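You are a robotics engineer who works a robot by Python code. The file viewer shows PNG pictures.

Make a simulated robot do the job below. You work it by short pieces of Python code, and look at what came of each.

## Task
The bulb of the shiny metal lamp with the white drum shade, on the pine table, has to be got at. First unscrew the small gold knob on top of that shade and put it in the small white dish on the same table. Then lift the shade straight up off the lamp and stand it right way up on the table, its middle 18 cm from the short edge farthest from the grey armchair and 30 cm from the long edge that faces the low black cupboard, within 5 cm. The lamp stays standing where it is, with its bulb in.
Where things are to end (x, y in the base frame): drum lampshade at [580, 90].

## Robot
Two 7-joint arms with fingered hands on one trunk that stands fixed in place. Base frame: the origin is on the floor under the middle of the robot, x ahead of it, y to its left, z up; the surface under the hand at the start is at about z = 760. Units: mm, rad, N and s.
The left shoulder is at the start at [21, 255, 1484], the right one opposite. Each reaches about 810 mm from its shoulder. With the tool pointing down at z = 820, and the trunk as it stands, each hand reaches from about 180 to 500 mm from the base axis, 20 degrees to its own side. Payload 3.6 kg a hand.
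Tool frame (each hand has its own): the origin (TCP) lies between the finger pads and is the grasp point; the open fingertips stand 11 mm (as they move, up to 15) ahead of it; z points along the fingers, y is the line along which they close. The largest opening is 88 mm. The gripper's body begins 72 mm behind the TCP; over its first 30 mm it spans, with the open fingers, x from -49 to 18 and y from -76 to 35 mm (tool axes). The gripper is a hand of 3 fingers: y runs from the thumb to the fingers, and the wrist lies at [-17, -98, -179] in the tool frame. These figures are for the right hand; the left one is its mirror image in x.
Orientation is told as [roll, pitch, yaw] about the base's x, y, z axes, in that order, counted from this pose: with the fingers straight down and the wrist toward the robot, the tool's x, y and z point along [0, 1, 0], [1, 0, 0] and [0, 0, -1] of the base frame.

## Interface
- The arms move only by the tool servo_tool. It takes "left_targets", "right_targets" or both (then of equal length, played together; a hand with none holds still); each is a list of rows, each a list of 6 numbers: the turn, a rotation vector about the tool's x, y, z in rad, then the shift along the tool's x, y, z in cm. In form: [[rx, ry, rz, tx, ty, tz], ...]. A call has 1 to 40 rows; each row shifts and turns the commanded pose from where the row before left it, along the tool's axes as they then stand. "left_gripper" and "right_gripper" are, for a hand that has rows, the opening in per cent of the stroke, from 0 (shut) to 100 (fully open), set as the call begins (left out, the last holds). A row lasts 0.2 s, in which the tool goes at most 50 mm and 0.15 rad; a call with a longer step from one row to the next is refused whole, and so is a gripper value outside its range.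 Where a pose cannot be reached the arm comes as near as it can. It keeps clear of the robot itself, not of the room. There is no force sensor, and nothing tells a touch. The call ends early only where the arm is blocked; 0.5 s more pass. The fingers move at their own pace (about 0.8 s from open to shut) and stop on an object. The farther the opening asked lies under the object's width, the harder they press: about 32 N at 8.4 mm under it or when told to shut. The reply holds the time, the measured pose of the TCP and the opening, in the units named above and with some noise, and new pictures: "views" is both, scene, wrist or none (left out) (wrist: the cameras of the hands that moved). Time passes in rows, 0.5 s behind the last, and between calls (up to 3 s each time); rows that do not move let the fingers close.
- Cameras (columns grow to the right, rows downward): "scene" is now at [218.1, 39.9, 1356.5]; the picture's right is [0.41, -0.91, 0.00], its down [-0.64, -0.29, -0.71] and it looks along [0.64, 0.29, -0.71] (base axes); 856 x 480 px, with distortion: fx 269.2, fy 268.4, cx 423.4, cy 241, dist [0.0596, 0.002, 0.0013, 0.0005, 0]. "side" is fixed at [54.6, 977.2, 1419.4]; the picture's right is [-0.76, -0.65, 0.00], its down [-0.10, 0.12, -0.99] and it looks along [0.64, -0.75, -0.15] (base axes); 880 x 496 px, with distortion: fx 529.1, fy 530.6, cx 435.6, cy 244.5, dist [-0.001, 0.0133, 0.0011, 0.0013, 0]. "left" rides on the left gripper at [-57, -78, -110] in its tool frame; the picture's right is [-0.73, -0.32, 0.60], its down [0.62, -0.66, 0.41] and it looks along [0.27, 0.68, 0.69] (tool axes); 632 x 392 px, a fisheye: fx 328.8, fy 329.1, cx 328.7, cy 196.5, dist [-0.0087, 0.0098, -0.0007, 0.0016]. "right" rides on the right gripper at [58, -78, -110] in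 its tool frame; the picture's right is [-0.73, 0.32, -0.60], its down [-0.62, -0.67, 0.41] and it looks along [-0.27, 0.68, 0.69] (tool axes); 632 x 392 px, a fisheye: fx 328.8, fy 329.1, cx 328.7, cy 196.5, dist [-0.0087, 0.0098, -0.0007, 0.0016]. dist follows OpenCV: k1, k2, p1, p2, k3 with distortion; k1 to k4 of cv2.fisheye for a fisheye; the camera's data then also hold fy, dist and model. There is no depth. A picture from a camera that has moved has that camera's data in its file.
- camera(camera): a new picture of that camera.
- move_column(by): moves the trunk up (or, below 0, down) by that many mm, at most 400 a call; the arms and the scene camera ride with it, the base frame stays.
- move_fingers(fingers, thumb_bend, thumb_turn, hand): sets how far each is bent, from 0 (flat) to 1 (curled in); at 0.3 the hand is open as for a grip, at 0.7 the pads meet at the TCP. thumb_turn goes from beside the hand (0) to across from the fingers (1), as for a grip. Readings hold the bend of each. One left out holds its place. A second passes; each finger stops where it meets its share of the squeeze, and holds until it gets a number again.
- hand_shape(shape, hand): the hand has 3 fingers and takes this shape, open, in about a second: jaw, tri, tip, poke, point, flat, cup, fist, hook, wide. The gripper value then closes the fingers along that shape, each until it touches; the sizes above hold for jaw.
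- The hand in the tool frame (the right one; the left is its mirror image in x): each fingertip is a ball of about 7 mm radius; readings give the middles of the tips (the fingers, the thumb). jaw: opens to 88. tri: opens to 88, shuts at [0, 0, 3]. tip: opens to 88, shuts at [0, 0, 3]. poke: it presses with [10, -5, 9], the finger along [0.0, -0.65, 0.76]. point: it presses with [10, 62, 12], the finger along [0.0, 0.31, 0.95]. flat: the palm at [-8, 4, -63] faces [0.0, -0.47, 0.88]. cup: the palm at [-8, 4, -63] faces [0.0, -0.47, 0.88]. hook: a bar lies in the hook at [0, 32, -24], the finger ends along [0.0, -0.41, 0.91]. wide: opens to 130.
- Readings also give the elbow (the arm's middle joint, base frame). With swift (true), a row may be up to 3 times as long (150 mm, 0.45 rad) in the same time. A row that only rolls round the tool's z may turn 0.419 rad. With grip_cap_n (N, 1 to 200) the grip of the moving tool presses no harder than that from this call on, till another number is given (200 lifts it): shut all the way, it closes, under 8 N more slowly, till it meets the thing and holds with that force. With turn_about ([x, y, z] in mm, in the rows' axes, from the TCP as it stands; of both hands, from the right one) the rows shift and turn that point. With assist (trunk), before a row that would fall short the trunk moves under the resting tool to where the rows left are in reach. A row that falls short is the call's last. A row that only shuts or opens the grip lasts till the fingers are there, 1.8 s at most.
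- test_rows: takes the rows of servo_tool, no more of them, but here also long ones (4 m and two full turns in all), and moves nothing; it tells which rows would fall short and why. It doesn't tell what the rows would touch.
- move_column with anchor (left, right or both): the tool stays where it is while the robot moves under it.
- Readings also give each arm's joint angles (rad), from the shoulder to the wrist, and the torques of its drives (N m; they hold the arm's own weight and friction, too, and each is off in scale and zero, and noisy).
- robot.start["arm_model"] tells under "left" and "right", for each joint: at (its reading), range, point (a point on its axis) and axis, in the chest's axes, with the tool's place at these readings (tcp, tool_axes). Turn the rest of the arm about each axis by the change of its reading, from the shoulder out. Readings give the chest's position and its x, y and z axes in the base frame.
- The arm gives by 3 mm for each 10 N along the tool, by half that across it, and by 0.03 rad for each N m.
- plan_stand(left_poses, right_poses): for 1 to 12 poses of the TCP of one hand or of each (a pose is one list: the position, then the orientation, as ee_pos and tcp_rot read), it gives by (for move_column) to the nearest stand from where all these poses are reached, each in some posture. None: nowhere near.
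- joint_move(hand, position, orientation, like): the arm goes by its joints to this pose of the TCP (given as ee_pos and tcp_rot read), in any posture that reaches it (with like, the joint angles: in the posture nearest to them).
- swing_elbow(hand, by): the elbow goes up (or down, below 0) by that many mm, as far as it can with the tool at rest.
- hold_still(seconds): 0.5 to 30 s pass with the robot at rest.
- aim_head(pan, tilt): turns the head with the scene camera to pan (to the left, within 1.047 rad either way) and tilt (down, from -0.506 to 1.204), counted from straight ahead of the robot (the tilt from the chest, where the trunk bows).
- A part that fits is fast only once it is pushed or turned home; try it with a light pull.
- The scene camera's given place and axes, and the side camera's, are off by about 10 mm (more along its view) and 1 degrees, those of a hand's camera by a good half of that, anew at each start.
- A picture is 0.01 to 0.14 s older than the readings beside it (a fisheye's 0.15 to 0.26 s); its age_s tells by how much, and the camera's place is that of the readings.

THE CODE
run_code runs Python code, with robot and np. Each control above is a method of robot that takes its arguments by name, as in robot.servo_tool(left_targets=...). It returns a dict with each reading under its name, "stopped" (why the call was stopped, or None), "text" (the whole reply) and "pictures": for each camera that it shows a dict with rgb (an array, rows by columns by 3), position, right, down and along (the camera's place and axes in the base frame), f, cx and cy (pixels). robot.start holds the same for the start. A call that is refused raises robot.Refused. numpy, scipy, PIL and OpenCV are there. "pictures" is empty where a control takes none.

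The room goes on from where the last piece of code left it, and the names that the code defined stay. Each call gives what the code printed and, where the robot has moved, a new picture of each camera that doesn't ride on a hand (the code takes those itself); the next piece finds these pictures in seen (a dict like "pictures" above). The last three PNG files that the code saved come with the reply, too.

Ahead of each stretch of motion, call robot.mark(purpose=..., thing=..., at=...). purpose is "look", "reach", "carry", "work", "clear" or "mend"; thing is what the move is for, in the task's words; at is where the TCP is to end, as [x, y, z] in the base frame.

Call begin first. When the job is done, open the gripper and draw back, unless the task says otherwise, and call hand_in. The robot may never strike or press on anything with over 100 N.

Request:
begin()

```text
The code runs in /workdir/runs/start0.
time_s: 0.0
left_ee_pos: [356.3, 438.4, 1492.1]
left_tcp_rot: [-0.002, 0.003, 0.0]
left_gripper_width: 87.8
left_shape: jaw
left_bend: [0.3, 0.3, 0.97]
left_fingertips: [[-10.3, 51.1, 3.0], [9.6, 51.2, 2.9], [0.4, -51.9, 0.8]]
left_joint angles: [0.398, 1.623, 0.255, 2.061, 1.616, -1.548, 0.503]
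left_joint torques: [5.56, 9.25, 6.22, -1.55, -0.22, 0.56, -0.01]
left_elbow: [39.0, 569.0, 1516.8]
right_ee_pos: [479.2, 19.2, 1436.5]
right_tcp_rot: [-0.001, 0.002, -0.005]
right_gripper_width: 87.6
right_shape: jaw
right_bend: [0.3, 0.3, 0.97]
right_fingertips: [[9.4, 51.0, 2.2], [-10.0, 51.0, 3.2], [0.2, -50.7, 1.0]]
right_joint angles: [1.873, 0.171, -1.503, 1.604, -1.913, 1.588, -1.719]
right_joint torques: [13.03, 0.88, 6.03, -1.65, -0.29, -0.07, 0.03]
right_elbow: [320.6, -276.6, 1576.7]
trunk travel left (down, up): [-625.0, 132.0]
chest position: [5.4, 2.7, 1483.3]
chest axes: [[1.0, -0.0004, -0.006], [0.0004, 1.0, -0.0014], [0.006, 0.0013, 1.0]]
head pan, tilt: [0.428, 0.785]
at 0 s; pictures: scene, side
```

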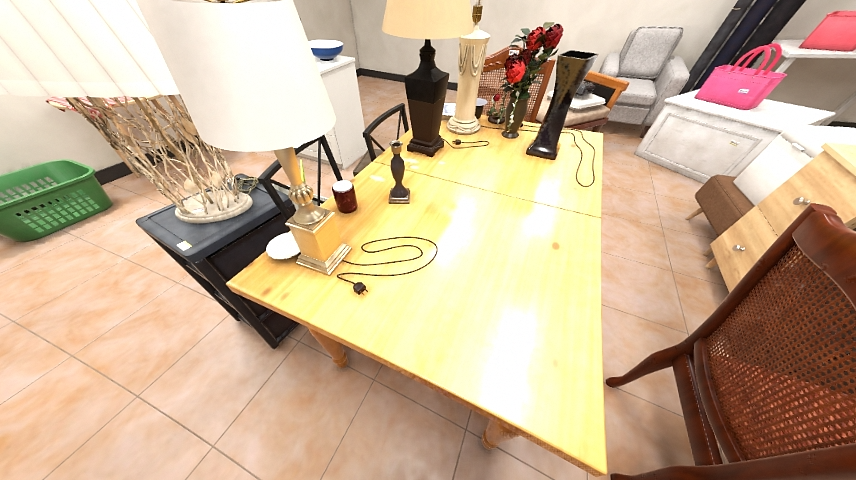

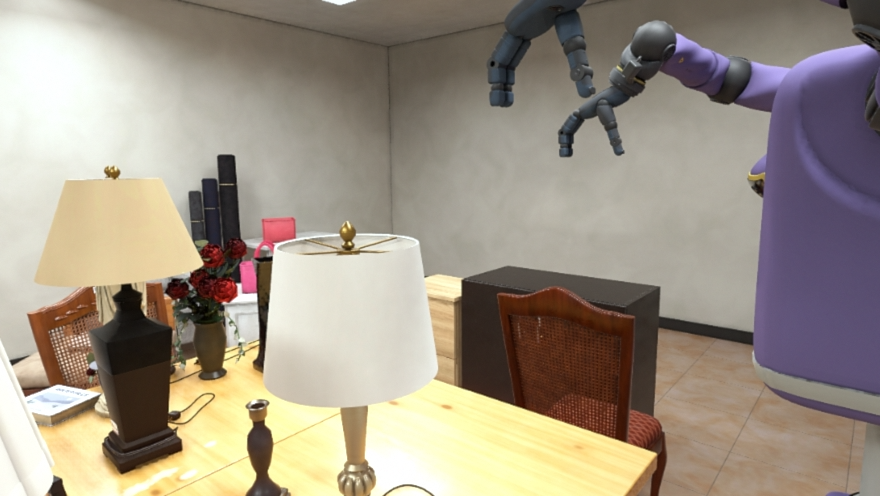

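```python
import cv2, json
from PIL import Image
print(robot.start.keys())
for k,v in robot.start['pictures'].items():
    print(k,{a:(b if a!='rgb' else b.shape) for a,b in v.items()})
print(json.dumps(robot.start['arm_model'],default=lambda x:x.tolist()))
def save(p,name,box=None,s=1):
    im=Image.fromarray(np.asarray(p['rgb']).astype(np.uint8))
    if box: im=im.crop(box)
    if s!=1: im=im.resize((int(im.width*s),int(im.height*s)),Image.LANCZOS)
    im.save(name)
P0=robot.start['pictures']
save(P0['scene'],'a.png',(130,0,480,330),3)
save(P0['side'],'b.png',(240,200,460,496),4)
```

```text
dict_keys(['stopped', 'text', 'time_s', 'left_ee_pos', 'left_tcp_rot', 'left_gripper_width', 'left_shape', 'left_bend', 'left_fingertips', 'left_joint angles', 'left_joint torques', 'left_elbow', 'right_ee_pos', 'right_tcp_rot', 'right_gripper_width', 'right_shape', 'right_bend', 'right_fingertips', 'right_joint angles', 'right_joint torques', 'right_elbow', 'trunk travel left (down, up)', 'chest position', 'chest axes', 'head pan, tilt', 'pictures', 'arm_model'])
scene {'position': array([ 218.1,   39.9, 1356.5]), 'right': array([ 4.144e-01, -9.101e-01,  3.000e-04]), 'down': array([-0.6445, -0.2937, -0.7059]), 'along': array([ 0.6426,  0.2923, -0.7083]), 'f': 269.2, 'cx': 423.4, 'cy': 241.0, 'fy': 268.4, 'dist': array([0.0596, 0.002 , 0.0013, 0.0005, 0.    ]), 'model': 'radial', 'age_s': 0.027, 'rgb': (480, 856, 3)}
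right {'position': array([ 401.1,   76.9, 1546.7]), 'right': array([ 0.317 , -0.7365,  0.5974]), 'down': array([-0.6689, -0.6203, -0.4097]), 'along': array([ 0.6724, -0.2698, -0.6893]), 'f': 328.8, 'cx': 328.7, 'cy': 196.5, 'fy': 329.1, 'dist': array([-0.0087,  0.0098, -0.0007,  0.0016]), 'model': 'fisheye', 'age_s': 0.197, 'rgb': (392, 632, 3)}
left {'position': array([ 276.6,  381.7, 1601.6]), 'right': array([-0.3202, -0.7345, -0.5982]), 'down': array([-0.6648,  0.6241, -0.4106]), 'along': array([ 0.675 ,  0.2662, -0.6881]), 'f': 328.8, 'cx': 328.7, 'cy': 196.5, 'fy': 329.1, 'dist': array([-0.0087,  0.0098, -0.0007,  0.0016]), 'model': 'fisheye', 'age_s': 0.252, 'rgb': (392, 632, 3)}
side {'position': array([  54.6,  977.2, 1419.4]), 'right': array([-0.7625, -0.6469,  0.    ]), 'down': array([-0.0995,  0.1172, -0.9881]), 'along': array([ 0.6393, -0.7535, -0.1537]), 'f': 529.1, 'cx': 435.6, 'cy': 244.5, 'fy': 530.6, 'dist': array([-0.001 ,  0.0133,  0.0011,  0.0013,  0.    ]), 'model': 'radial', 'age_s': 0.065, 'rgb': (496, 880, 3)}
{"left": {"at": [0.39741, 1.62351, 0.25517, 2.06036, 1.61635, -1.54828, 0.50283], "range": [[-1.15192, 2.96706], [-0.40143, 2.56563], [-2.56563, 2.56563], [0.03491, 2.51327], [-2.86234, 2.86234], [-2.00713, 2.00713], [-3.00197, 3.00197]], "point": [[16.8, 184.6, 1.1], [16.8, 252.6, 1.2], [14.8, 346.1, 5.8], [33.5, 563.7, 34.5], [109.3, 544.8, 91.4], [248.3, 450.4, 192.0], [281.7, 450.5, 148.3]], "axis": [[0.0, -1.0, -0.0014], [0.9212, -0.0005, 0.3891], [0.0205, -0.9985, -0.0498], [0.6085, 0.052, -0.7919], [-0.7098, 0.482, -0.5137], [-0.3823, -0.8761, -0.2938], [-0.6074, -0.0013, 0.7944]], "slides": [false, false, false, false, false, false, false], "tcp": [347.4, 433.9, 13.8], "tool_axes": [[-0.0005, 1.0, 0.0012], [1.0, 0.0005, 0.0071], [0.0071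, 0.0012, -1.0]]}, "right": {"at": [1.87326, 0.17191, -1.50308, 1.60466, -1.91306, 1.58877, -1.72002], "range": [[-1.15192, 2.96706], [-0.40143, 2.56563], [-2.56563, 2.56563], [0.03491, 2.51327], [-2.86234, 2.86234], [-2.00713, 2.00713], [-3.00197, 3.00197]], "point": [[16.8, -188.6, 0.6], [16.8, -256.6, 0.5], [104.7, -272.7, 28.1], [314.2, -281.4, 96.0], [351.9, -194.4, 114.6], [373.5, -0.9, 135.6], [406.9, -0.9, 91.8]], "axis": [[0.0, -1.0, -0.0014], [0.3, 0.0013, -0.9539], [0.9399, -0.1714, 0.2954], [-0.3103, -0.0679, 0.9482], [0.1106, 0.9881, 0.1069], [-0.7852, 0.1528, -0.6001], [0.6072, -0.0002, -0.7946]], "slides": [false, false, false, false, false, false, false], "tcp": [472.6, 15.9, -42.7], "tool_axes": [[0.0034, 1.0, 0.0024], [1.0, -0.0034, 0.0067], [0.0067, 0.0024, -1.0]]}}
at 0 s; pictures: a.png, b.png
```

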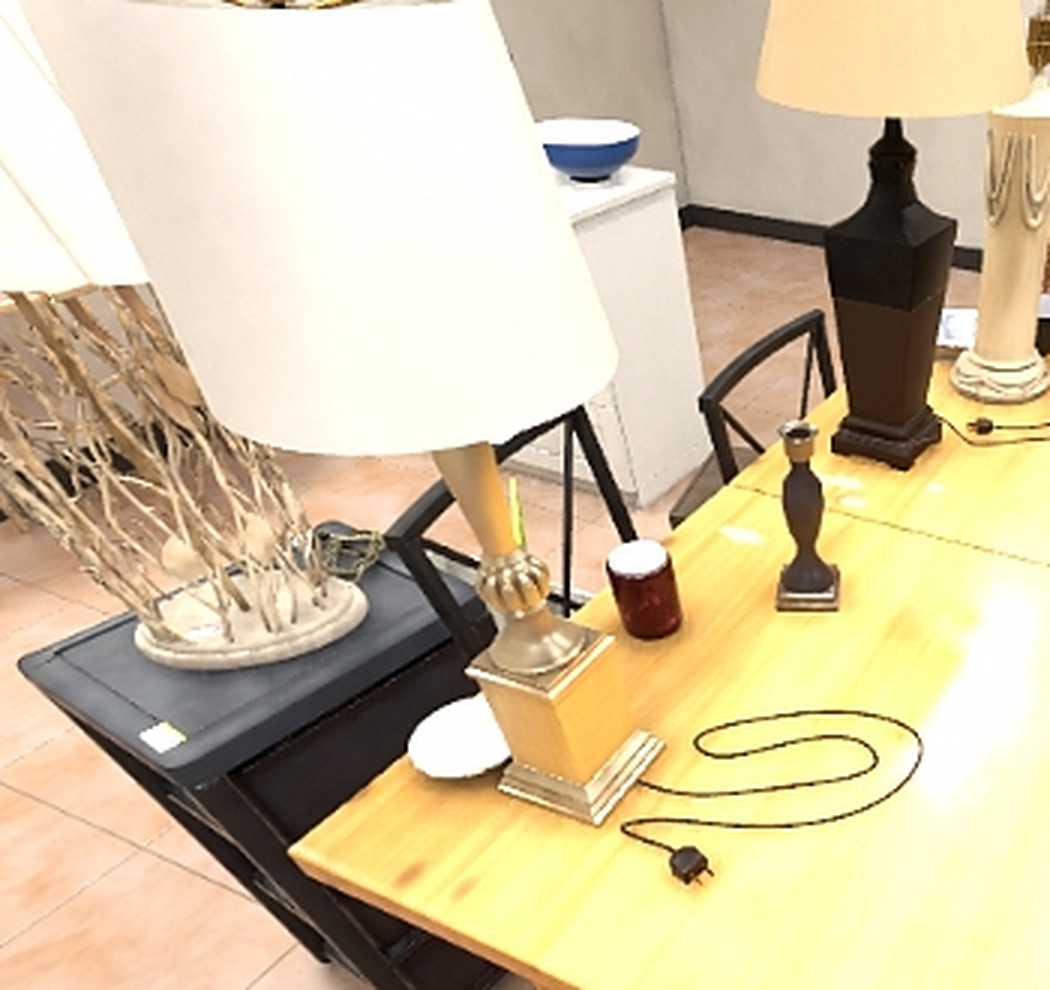

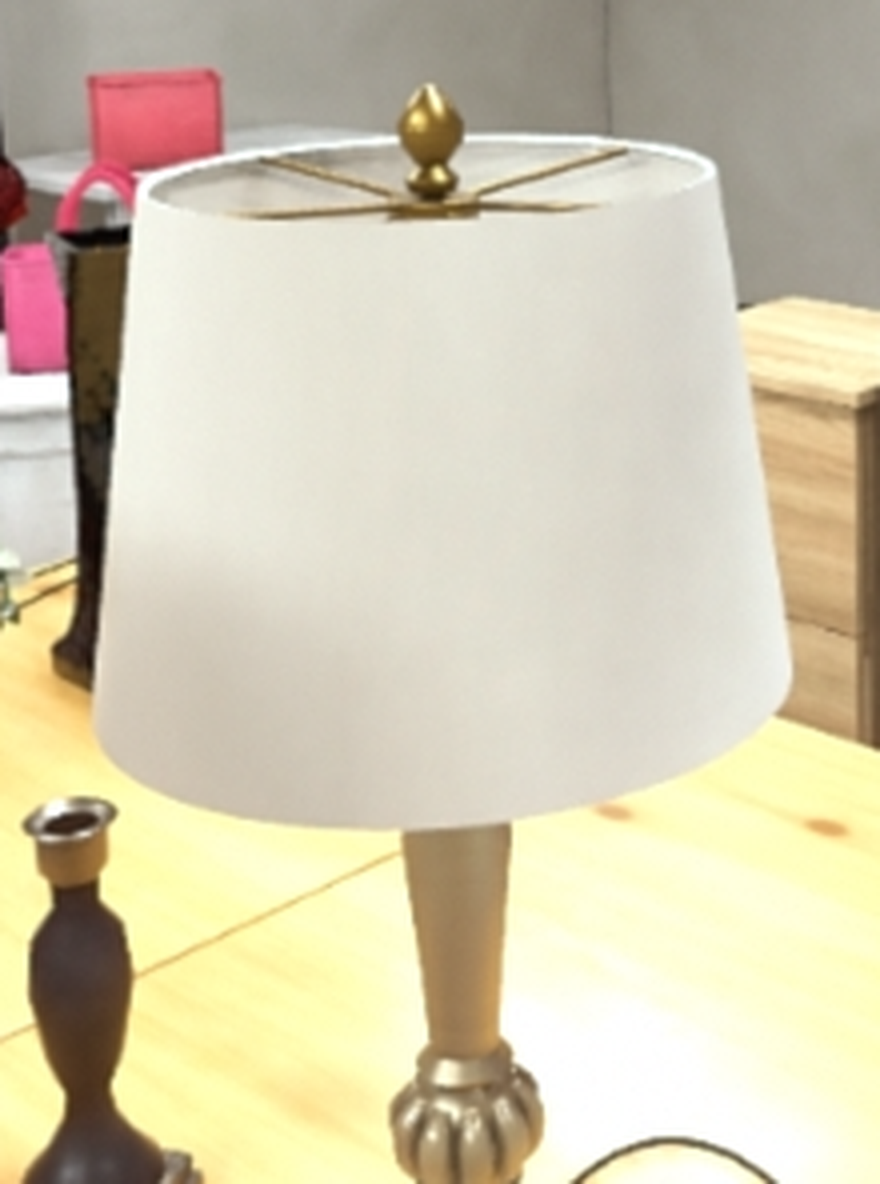

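```python
save(P0['left'],'a.png',None,2)
save(P0['right'],'b.png',None,2)
save(P0['scene'],'c.png',None,2)
```

```text
at 0 s; pictures: a.png, b.png, c.png
```

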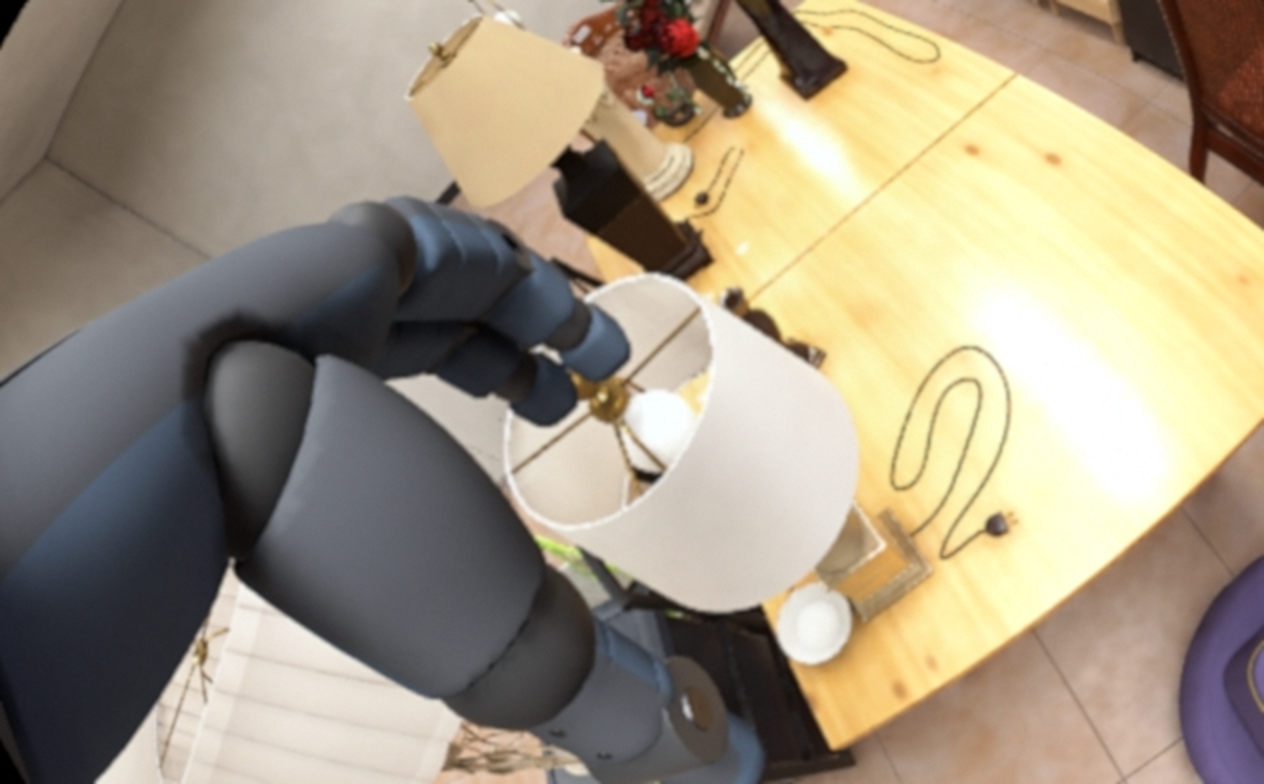

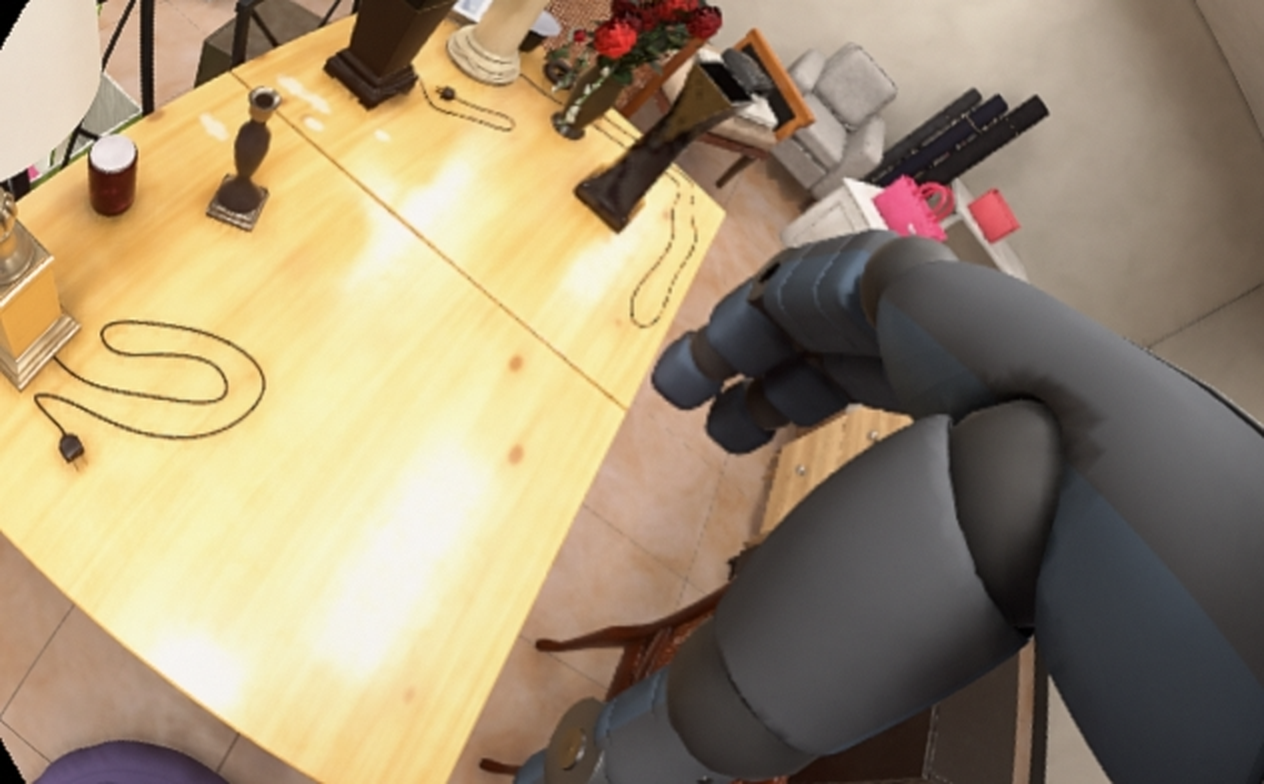

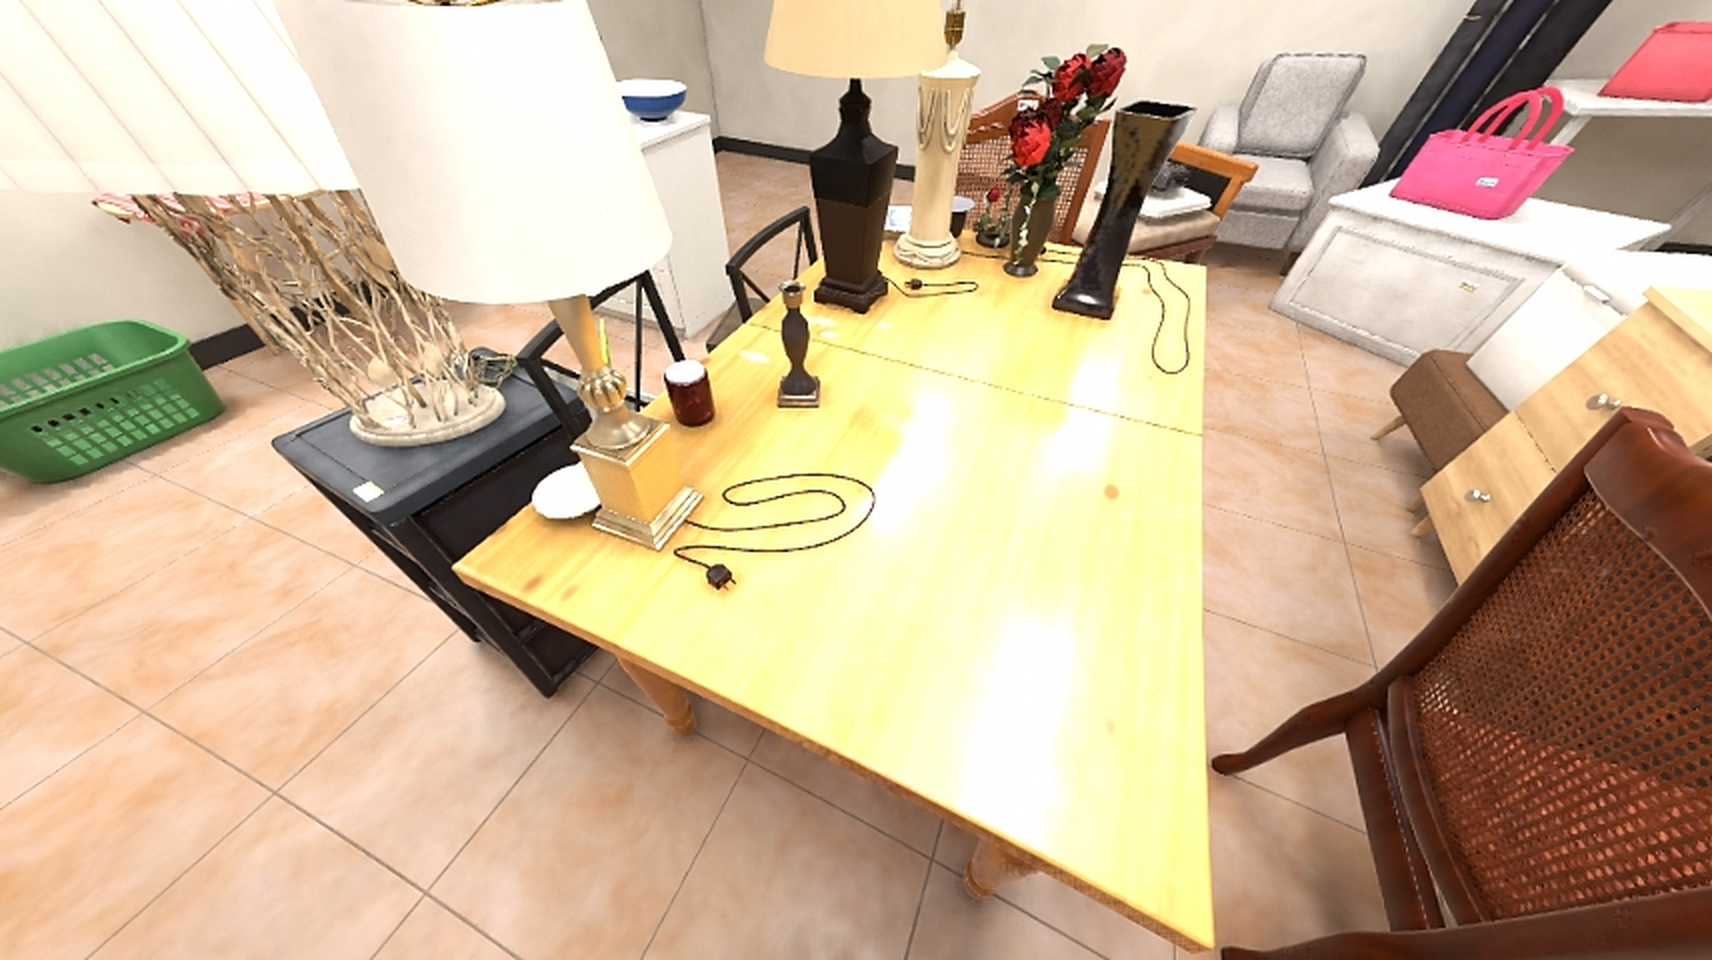

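```python
from scipy.spatial.transform import Rotation as Rot
from scipy.optimize import least_squares
np.set_printoptions(precision=3,suppress=True,linewidth=160)
def Kof(p): return np.array([[p['f'],0,p['cx']],[0,p.get('fy',p['f']),p['cy']],[0,0,1.]])
def Rof(p): return np.array([p['right'],p['down'],p['along']],float)
def ray(p,u,v):
    pts=np.array([[[u,v]]],float)
    if p['model']=='fisheye': n=cv2.fisheye.undistortPoints(pts,Kof(p),np.array(p['dist'],float))[0,0]
    else: n=cv2.undistortPointsIter(pts,Kof(p),np.array(p['dist'],float),None,None,(3,100,1e-9))[0,0]
    d=Rof(p).T@np.array([n[0],n[1],1.]); return d/np.linalg.norm(d)
def proj(p,X):
    X=np.atleast_2d(np.array(X,float)); c=(X-p['position'])@Rof(p).T
    if p['model']=='fisheye':
        r=np.hypot(c[:,0],c[:,1]); th=np.arctan2(r,c[:,2]); k=p['dist']
        td=th*(1+k[0]*th**2+k[1]*th**4+k[2]*th**6+k[3]*th**8)
        return np.stack([p['f']*td*c[:,0]/r+p['cx'],p['fy']*td*c[:,1]/r+p['cy']],1)
    return cv2.projectPoints(c,np.zeros(3),np.zeros(3),Kof(p),np.array(p['dist'],float))[0][:,0]
def onz(p,u,v,z):
    d=ray(p,u,v); return p['position']+d*(z-p['position'][2])/d[2]
def tri(obs):
    A=np.zeros((3,3));b=np.zeros(3)
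    for p,u,v in obs:
        d=ray(p,u,v);M=np.eye(3)-np.outer(d,d);A+=M;b+=M@p['position']
    X=np.linalg.solve(A,b)
    return X,[np.round(proj(p,X)[0]-[u,v],1) for p,u,v in obs]
S,D,L,R=P0['scene'],P0['side'],P0['left'],P0['right']
print('corner near-left',tri([(S,226.5,284),(L,417,374)]))
print('corner near-right',tri([(S,607,474),(D,657,455)]))
print('plug',tri([(S,359.5,288),(L,498,262),(R,35,223)]))
print('seam right',tri([(S,601,217.5),(L,508,37),(R,313,204)]))
print('knot',tri([(S,555.5,246),(L,526,79),(R,258,227)]))
print('hub',tri([(D,348,251),(L,303,199)]))
print('dish',tri([(S,284,246),(L,407,312)]))
print('candle top',tri([(S,396,143),(D,257.5,404.5),(R,132,49)]))
for n,(u,v) in dict(c1=(226.5,284),c2=(607,474),c3=(603,133),dish=(284,246),b1=(296,263),b2=(329,275),b3=(352,248)).items(): print(n,onz(S,u,v,760))
save(L,'a.png',(230,110,480,360),4)
```

```text
corner near-left (array([403.212, 704.738, 747.37 ]), [array([-0.1,  0.1]), array([-0. , -0.1])])
corner near-right (array([ 396.437, -204.927,  760.901]), [array([0. , 0.2]), array([-0.2, -0.1])])
plug (array([516.15 , 366.764, 783.604]), [array([-4.1, -1.7]), array([2.8, 2.5]), array([ 5.6, -1. ])])
seam right (array([1099.862, -198.288,  769.762]), [array([-1.5, -1.7]), array([2.2, 3.2]), array([ 3.5, -0.9])])
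knot (array([897.601, -79.896, 774.127]), [array([-1.1, -2.1]), array([2.7, 3.7]), array([ 3.6, -1.4])])
hub (array([ 589.642,  529.009, 1306.677]), [array([-1.9, -2.2]), array([2.5, 1.1])])
dish (array([558.606, 642.151, 778.205]), [array([ 1.1, -0.9]), array([0.3, 1.3])])
candle top (array([928.528, 470.694, 965.318]), [array([-3.4,  1.1]), array([ 0.8, -1. ]), array([3.9, 0.2])])
c1 [399.773 690.894 760.   ]
c2 [ 396.999 -205.28   760.   ]
c3 [1817.853 -208.26   760.   ]
dish [565.13  661.357 760.   ]
b1 [527.556 580.647 760.   ]
b2 [530.627 468.066 760.   ]
b3 [642.032 470.99  760.   ]
at 0 s; pictures: a.png
```

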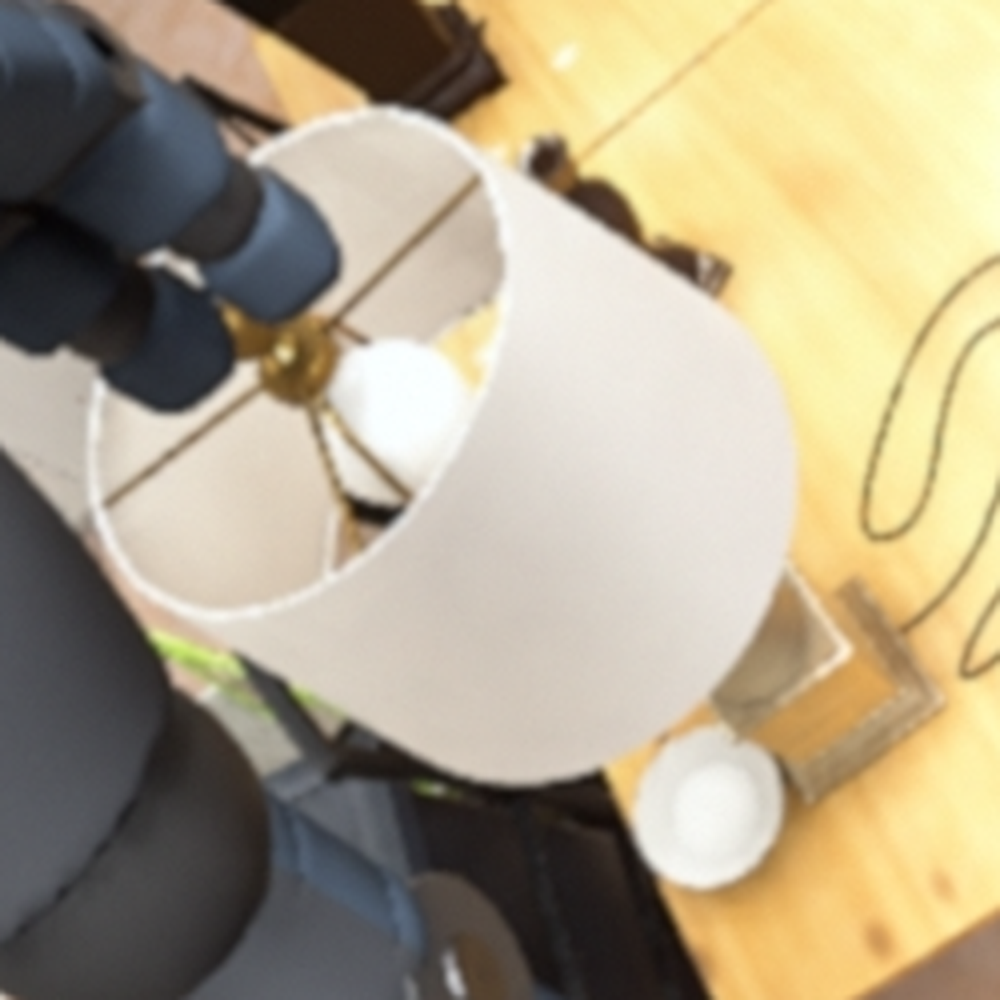

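```python
def avg(cam,n=6):
    ps=[robot.camera(camera=cam)['pictures'][cam] for i in range(n)]
    p=dict(ps[-1]); p['rgb']=np.mean([q['rgb'].astype(float) for q in ps],0)
    for k in ['position','right','down','along']: p[k]=np.mean([q[k] for q in ps],0)
    return p
from PIL import ImageDraw
def crop(p,name,box,s,pts=None,grid=10,gam=1.0):
    a=np.clip(np.asarray(p['rgb'],float),0,255); a=255*(a/255)**gam
    im=Image.fromarray(a.astype(np.uint8)).crop(box)
    im=im.resize((int(im.width*s),int(im.height*s)),Image.BICUBIC)
    d=ImageDraw.Draw(im)
    if grid:
        for u in range((box[0]//grid+1)*grid,box[2],grid):
            x=(u-box[0]+.5)*s; d.line([x,0,x,8],fill=(255,0,0)); d.text((x+2,8),str(u),fill=(255,0,0))
        for v in range((box[1]//grid+1)*grid,box[3],grid):
            y=(v-box[1]+.5)*s; d.line([0,y,8,y],fill=(255,0,0)); d.text((10,y-5),str(v),fill=(255,0,0))
    if pts is not None:
        for grp,col in zip(pts,[(255,0,0),(0,200,0),(0,0,255),(255,0,255),(0,200,200),(255,128,0)]*3):
            for u,v in np.atleast_2d(grp):
                x=(u-box[0]+.5)*s;y=(v-box[1]+.5)*s; d.ellipse([x-1.5,y-1.5,x+1.5,y+1.5],fill=col)
    im.save(name)
D1=avg('side');L1=avg('left');S1=avg('scene');R1=avg('right')
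for a,b in [(D,D1),(L,L1),(S,S1)]: print(a['position'],b['position'])
crop(D1,'a.png',(318,212,378,262),16,grid=5)
crop(L1,'b.png',(245,130,365,270),8)
crop(D1,'c.png',(255,212,445,412),5)
```

```text
[  54.6  977.2 1419.4] [  54.6  977.2 1419.4]
[ 276.6  381.7 1601.6] [ 276.6  381.7 1601.6]
[ 218.1   39.9 1356.5] [ 218.1   39.9 1356.5]
at 0 s; pictures: a.png, b.png, c.png
```

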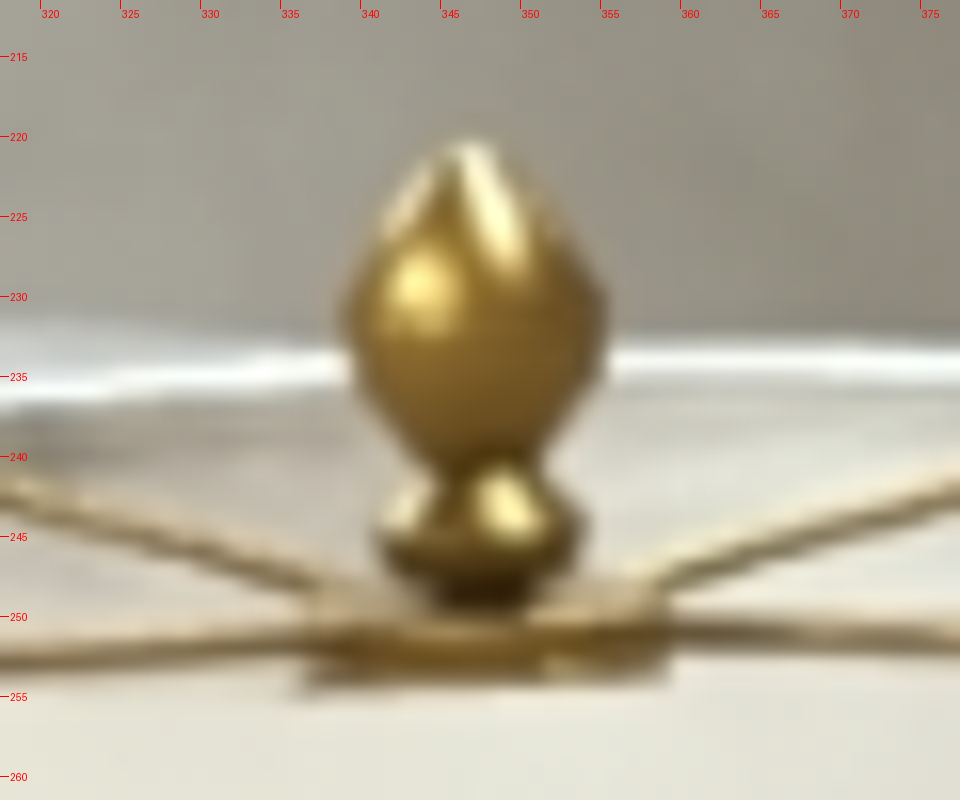

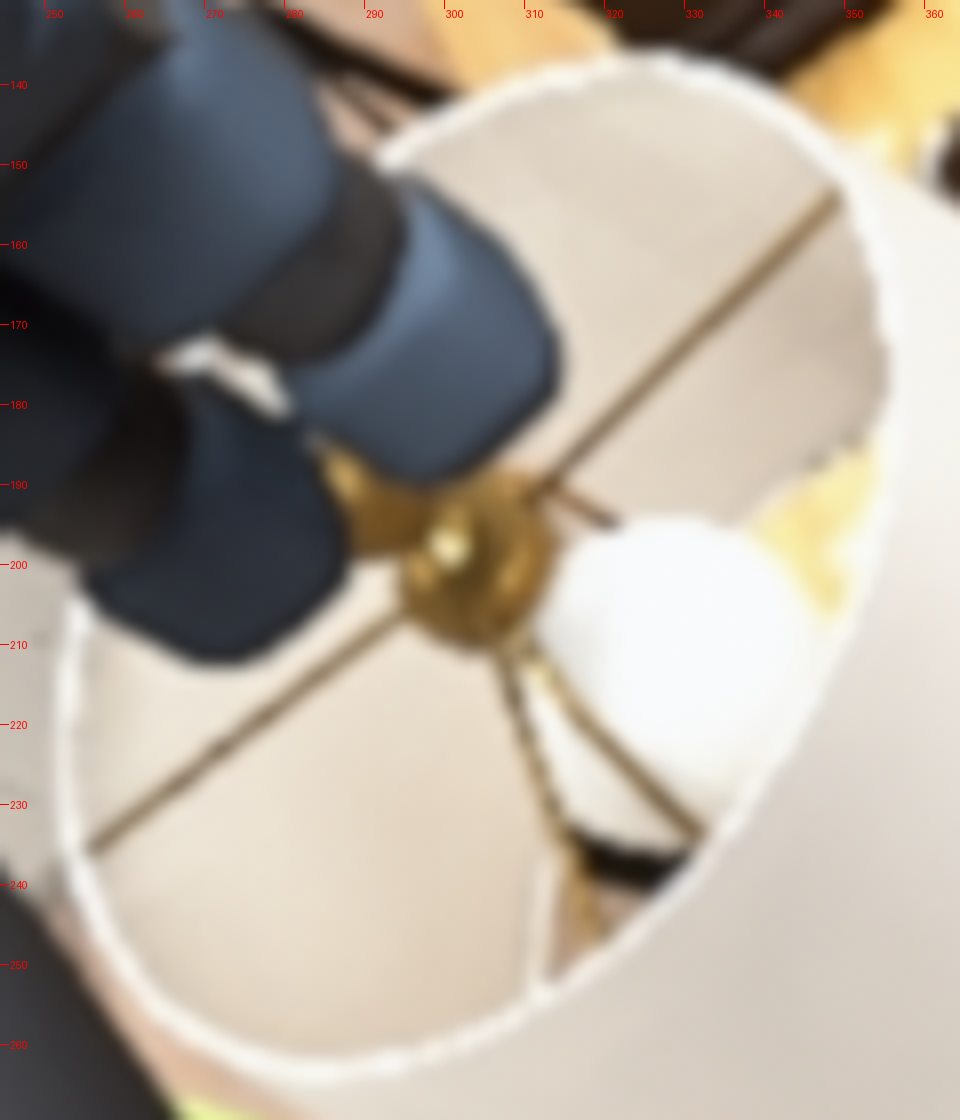

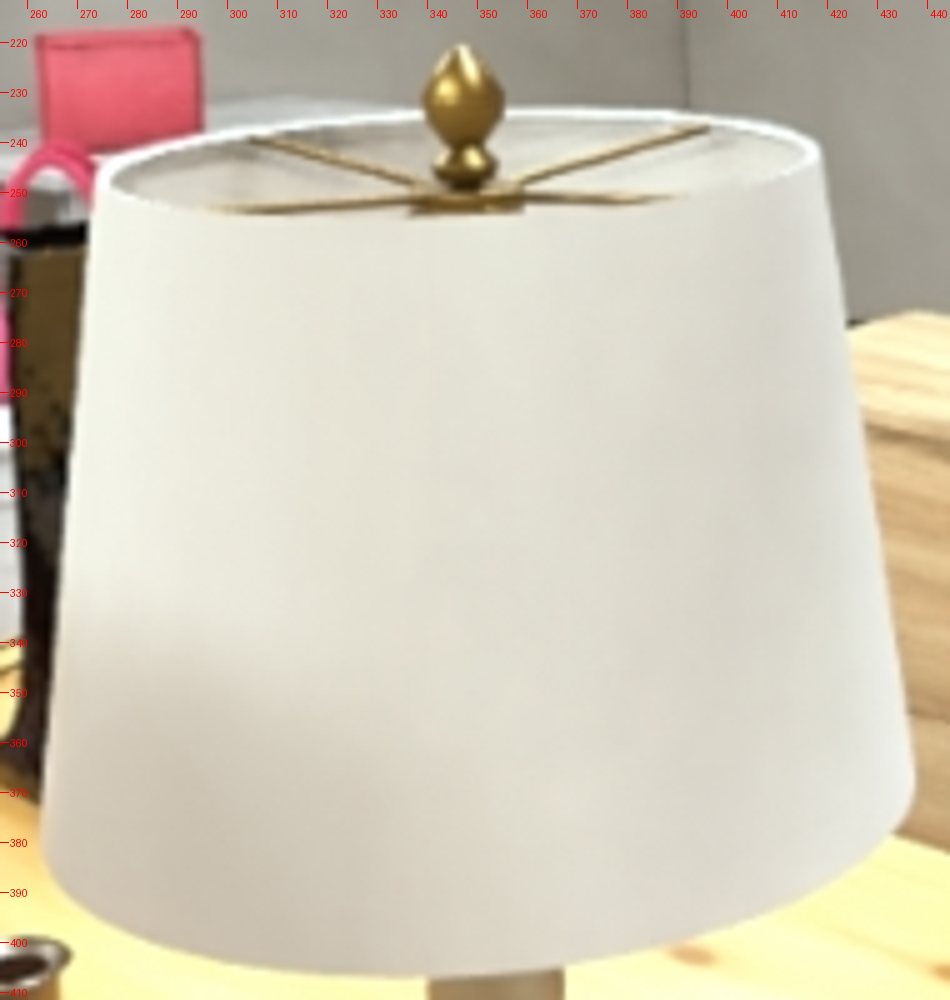

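```python
crop(D1,'a.png',(470,0,680,170),5,gam=0.7)
crop(S1,'b.png',(215,130,455,310),5,gam=1.6)
crop(L1,'c.png',(370,160,560,392),5,gam=1.4)
```

```text
at 0 s; pictures: a.png, b.png, c.png
```

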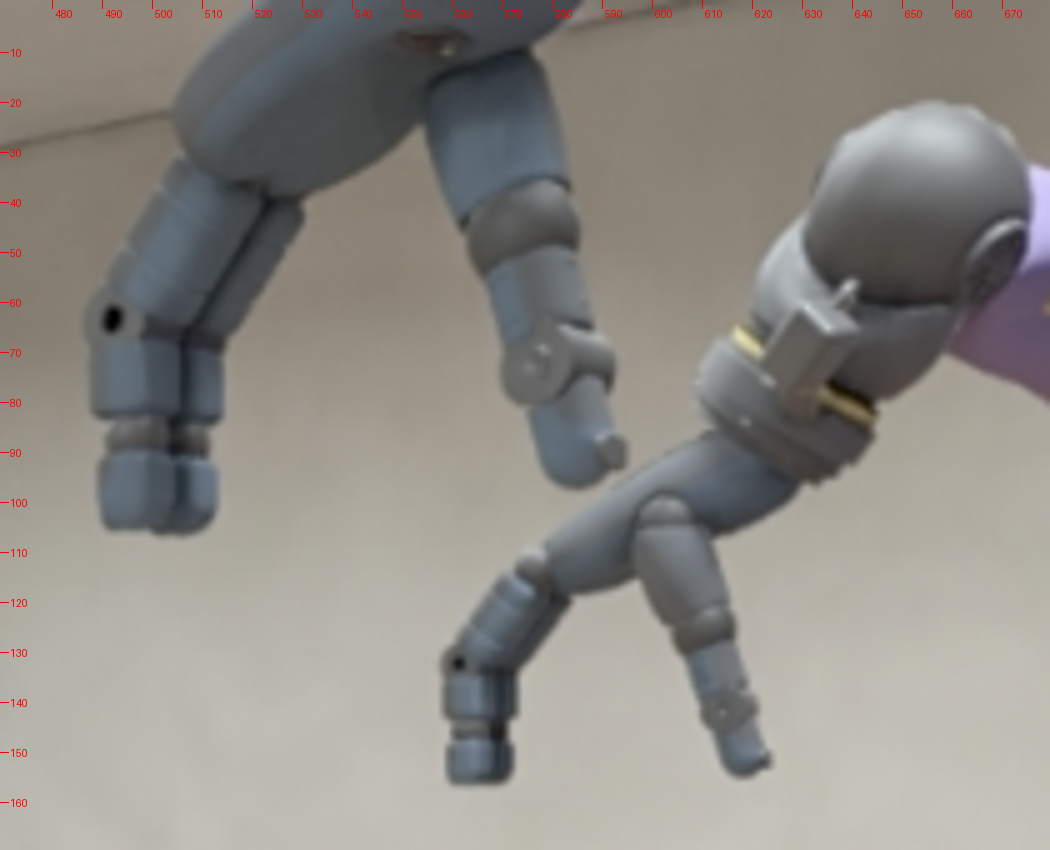

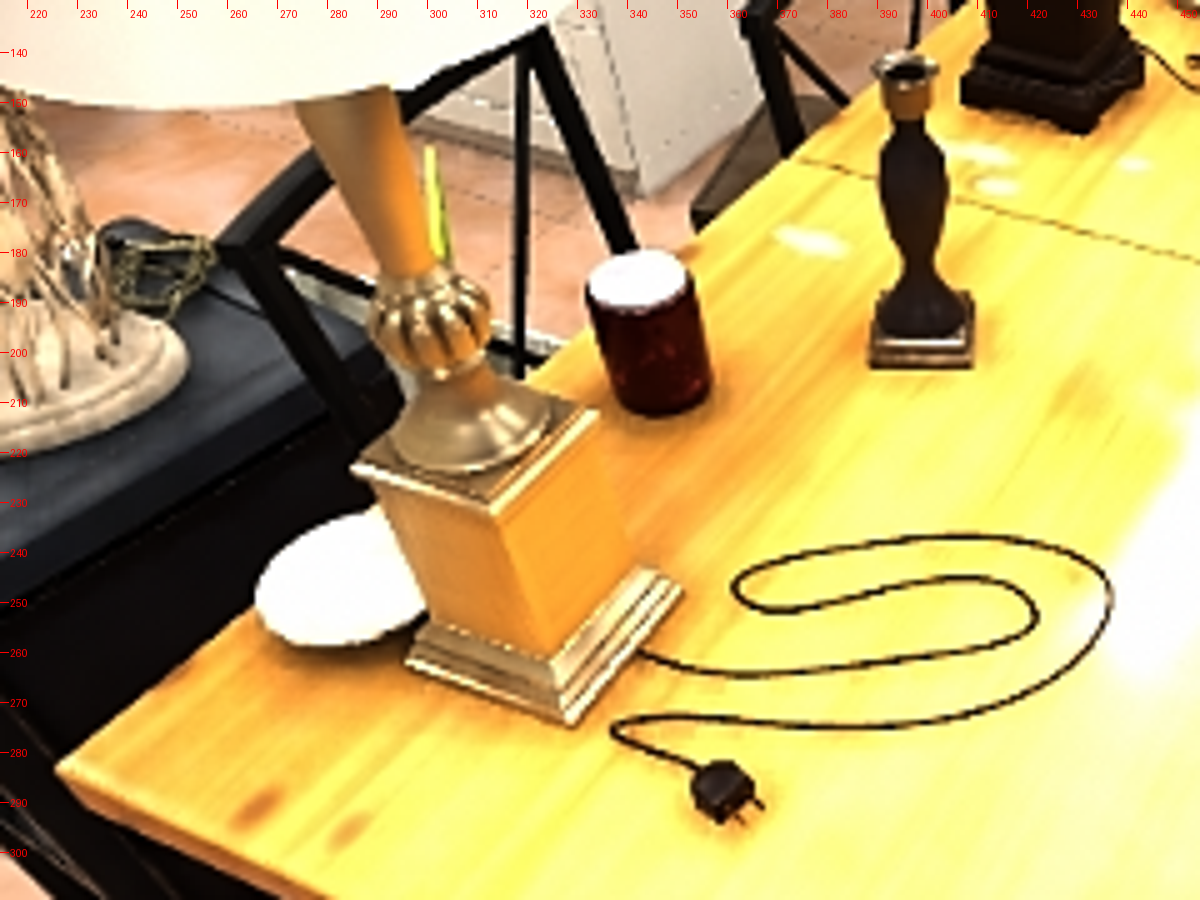

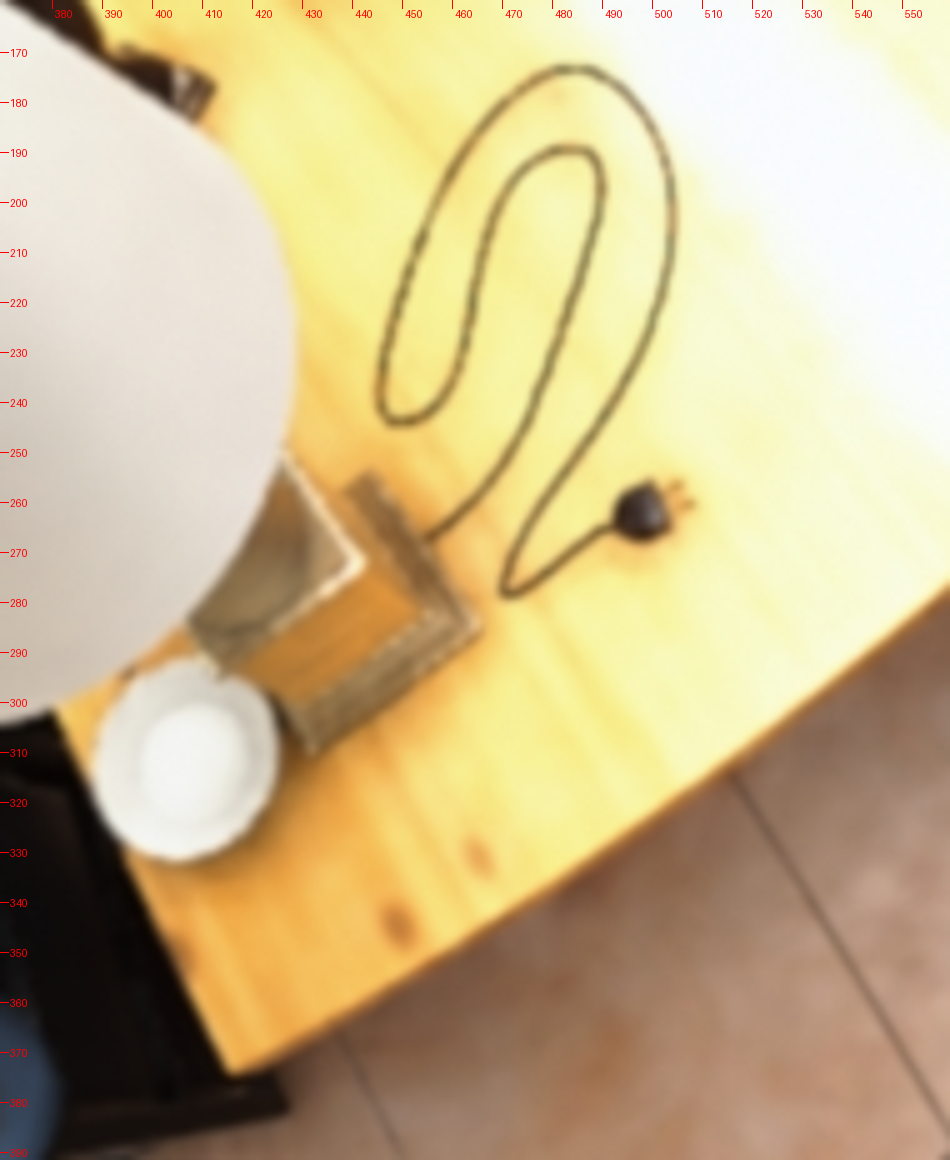

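```python
R0=np.array([[0,1,0],[1,0,0],[0,0,-1.]]).T
def Rtool(rpy): return Rot.from_euler('xyz',rpy).as_matrix()@R0
def rpy_of(Rm): return Rot.from_matrix(Rm@R0.T).as_euler('xyz')
for yaw in range(-120,181,20):
    r=robot.plan_stand(left_poses=[[588,528,1330,0,0,np.radians(yaw)]])
    print(yaw,r['text'] if isinstance(r,dict) else r)
for p in [[560,645,790,0,0,0],[560,645,790,0,0,.6],[580,90,955,0,0,0],[490,500,1550,0,0,0]]:
    print(p,robot.plan_stand(left_poses=[p]))
```

```text
-120 by: None
-100 by: None
-80 by: None
-60 by: None
-40 by: None
-20 by: None
0 by: 0.0
20 by: 0.0
40 by: 0.0
60 by: 0.0
80 by: 0.0
100 by: None
120 by: None
140 by: None
160 by: None
180 by: None
[560, 645, 790, 0, 0, 0] {'stopped': None, 'text': 'by: -600.0', 'by': -600.0, 'pictures': {}}
[560, 645, 790, 0, 0, 0.6] {'stopped': None, 'text': 'by: -500.0', 'by': -500.0, 'pictures': {}}
[580, 90, 955, 0, 0, 0] {'stopped': None, 'text': 'by: -300.0', 'by': -300.0, 'pictures': {}}
[490, 500, 1550, 0, 0, 0] {'stopped': None, 'text': 'by: 100.0', 'by': 100.0, 'pictures': {}}
at 0 s; pictures: scene, side
```

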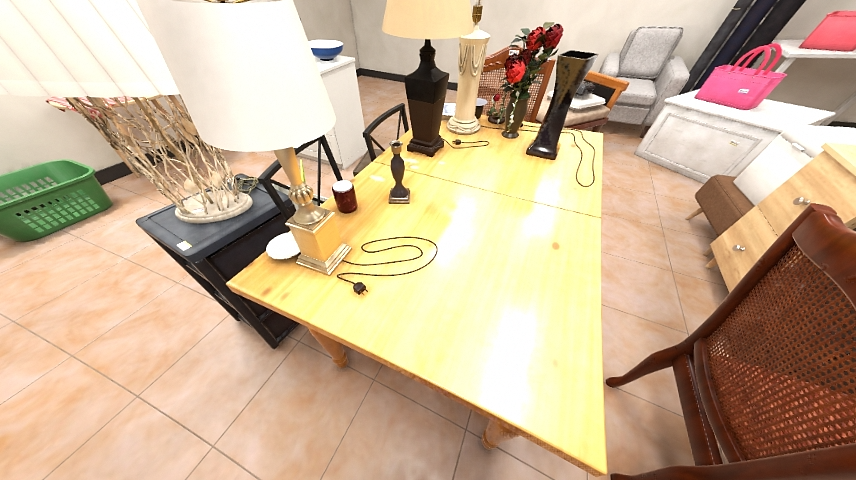

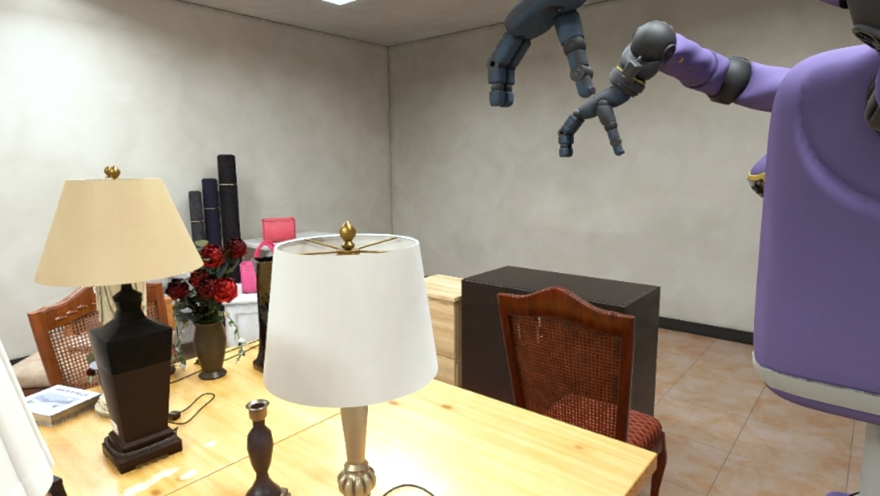

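```python
AM=robot.start['arm_model']
def fk(q,hand='left',chest=None,cax=None):
    m=AM[hand]; Rm=np.eye(3); t=np.zeros(3); pts=[];axs=[]
    for i in range(7):
        a=np.array(m['axis'][i]);a=a/np.linalg.norm(a); p=np.array(m['point'][i])
        pts.append(Rm@p+t); axs.append(Rm@a)
        Ri=Rot.from_rotvec(a*(q[i]-m['at'][i])).as_matrix()
        t=Rm@(p-Ri@p)+t; Rm=Rm@Ri
    tcp=Rm@np.array(m['tcp'])+t; Rt=Rm@np.array(m['tool_axes']).T
    c=np.array(robot.start['chest position'] if chest is None else chest); C=np.array(robot.start['chest axes'] if cax is None else cax).T
    return C@tcp+c, C@Rt, np.array(pts)@C.T+c
q0=np.array(robot.start['left_joint angles'])
print(fk(q0))
for e in [0.035,.1,.2,.3,.4,.5,.6,.8,1.0]:
    q=q0.copy();q[3]=e;_,_,pt=fk(q);print(e,np.linalg.norm(pt[5]-pt[1]))
def tips(r,hand):
    return np.array(r[hand+'_ee_pos'])+np.array(r[hand+'_fingertips'])@Rtool(r[hand+'_tcp_rot']).T
tl,tr=tips(robot.start,'left'),tips(robot.start,'right')
print(tl,tr)
crop(D1,'a.png',(470,0,680,170),5,gam=0.7,pts=[proj(D1,tl),proj(D1,tr)])
crop(L1,'b.png',(220,120,400,392),4,gam=0.7,pts=[proj(L1,tl)])
crop(R1,'c.png',(0,30,200,260),5,gam=1.4)
```

```text
(array([ 353.097,  436.301, 1494.441]), array([[ 0.   ,  1.   ,  0.002],
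       [ 1.   , -0.   , -0.   ],
       [-0.   ,  0.002, -1.   ]]), array([[  22.28 ,  187.295, 1484.041],
       [  22.308,  255.295, 1484.046],
       [  20.389,  348.804, 1488.481],
       [  39.377,  566.444, 1516.669],
       [ 115.476,  547.539, 1573.172],
       [ 254.937,  453.126, 1673.133],
       [ 288.11 ,  453.138, 1629.259]]))
0.035 600.8700756980802
0.1 602.1054691266834
0.2 602.7661065254254
0.3 601.9225967883111
0.4 599.5770765837362
0.5 595.735452442558
0.6 590.407386420064
0.8 575.349207279709
1.0 554.5538537941176
[[ 407.391  428.094 1488.967]
 [ 407.491  447.994 1489.027]
 [ 304.398  438.798 1491.455]] [[ 530.242   28.343 1434.189]
 [ 530.143    8.942 1433.208]
 [ 428.5     19.653 1435.601]]
at 0 s; pictures: a.png, b.png, c.png
```

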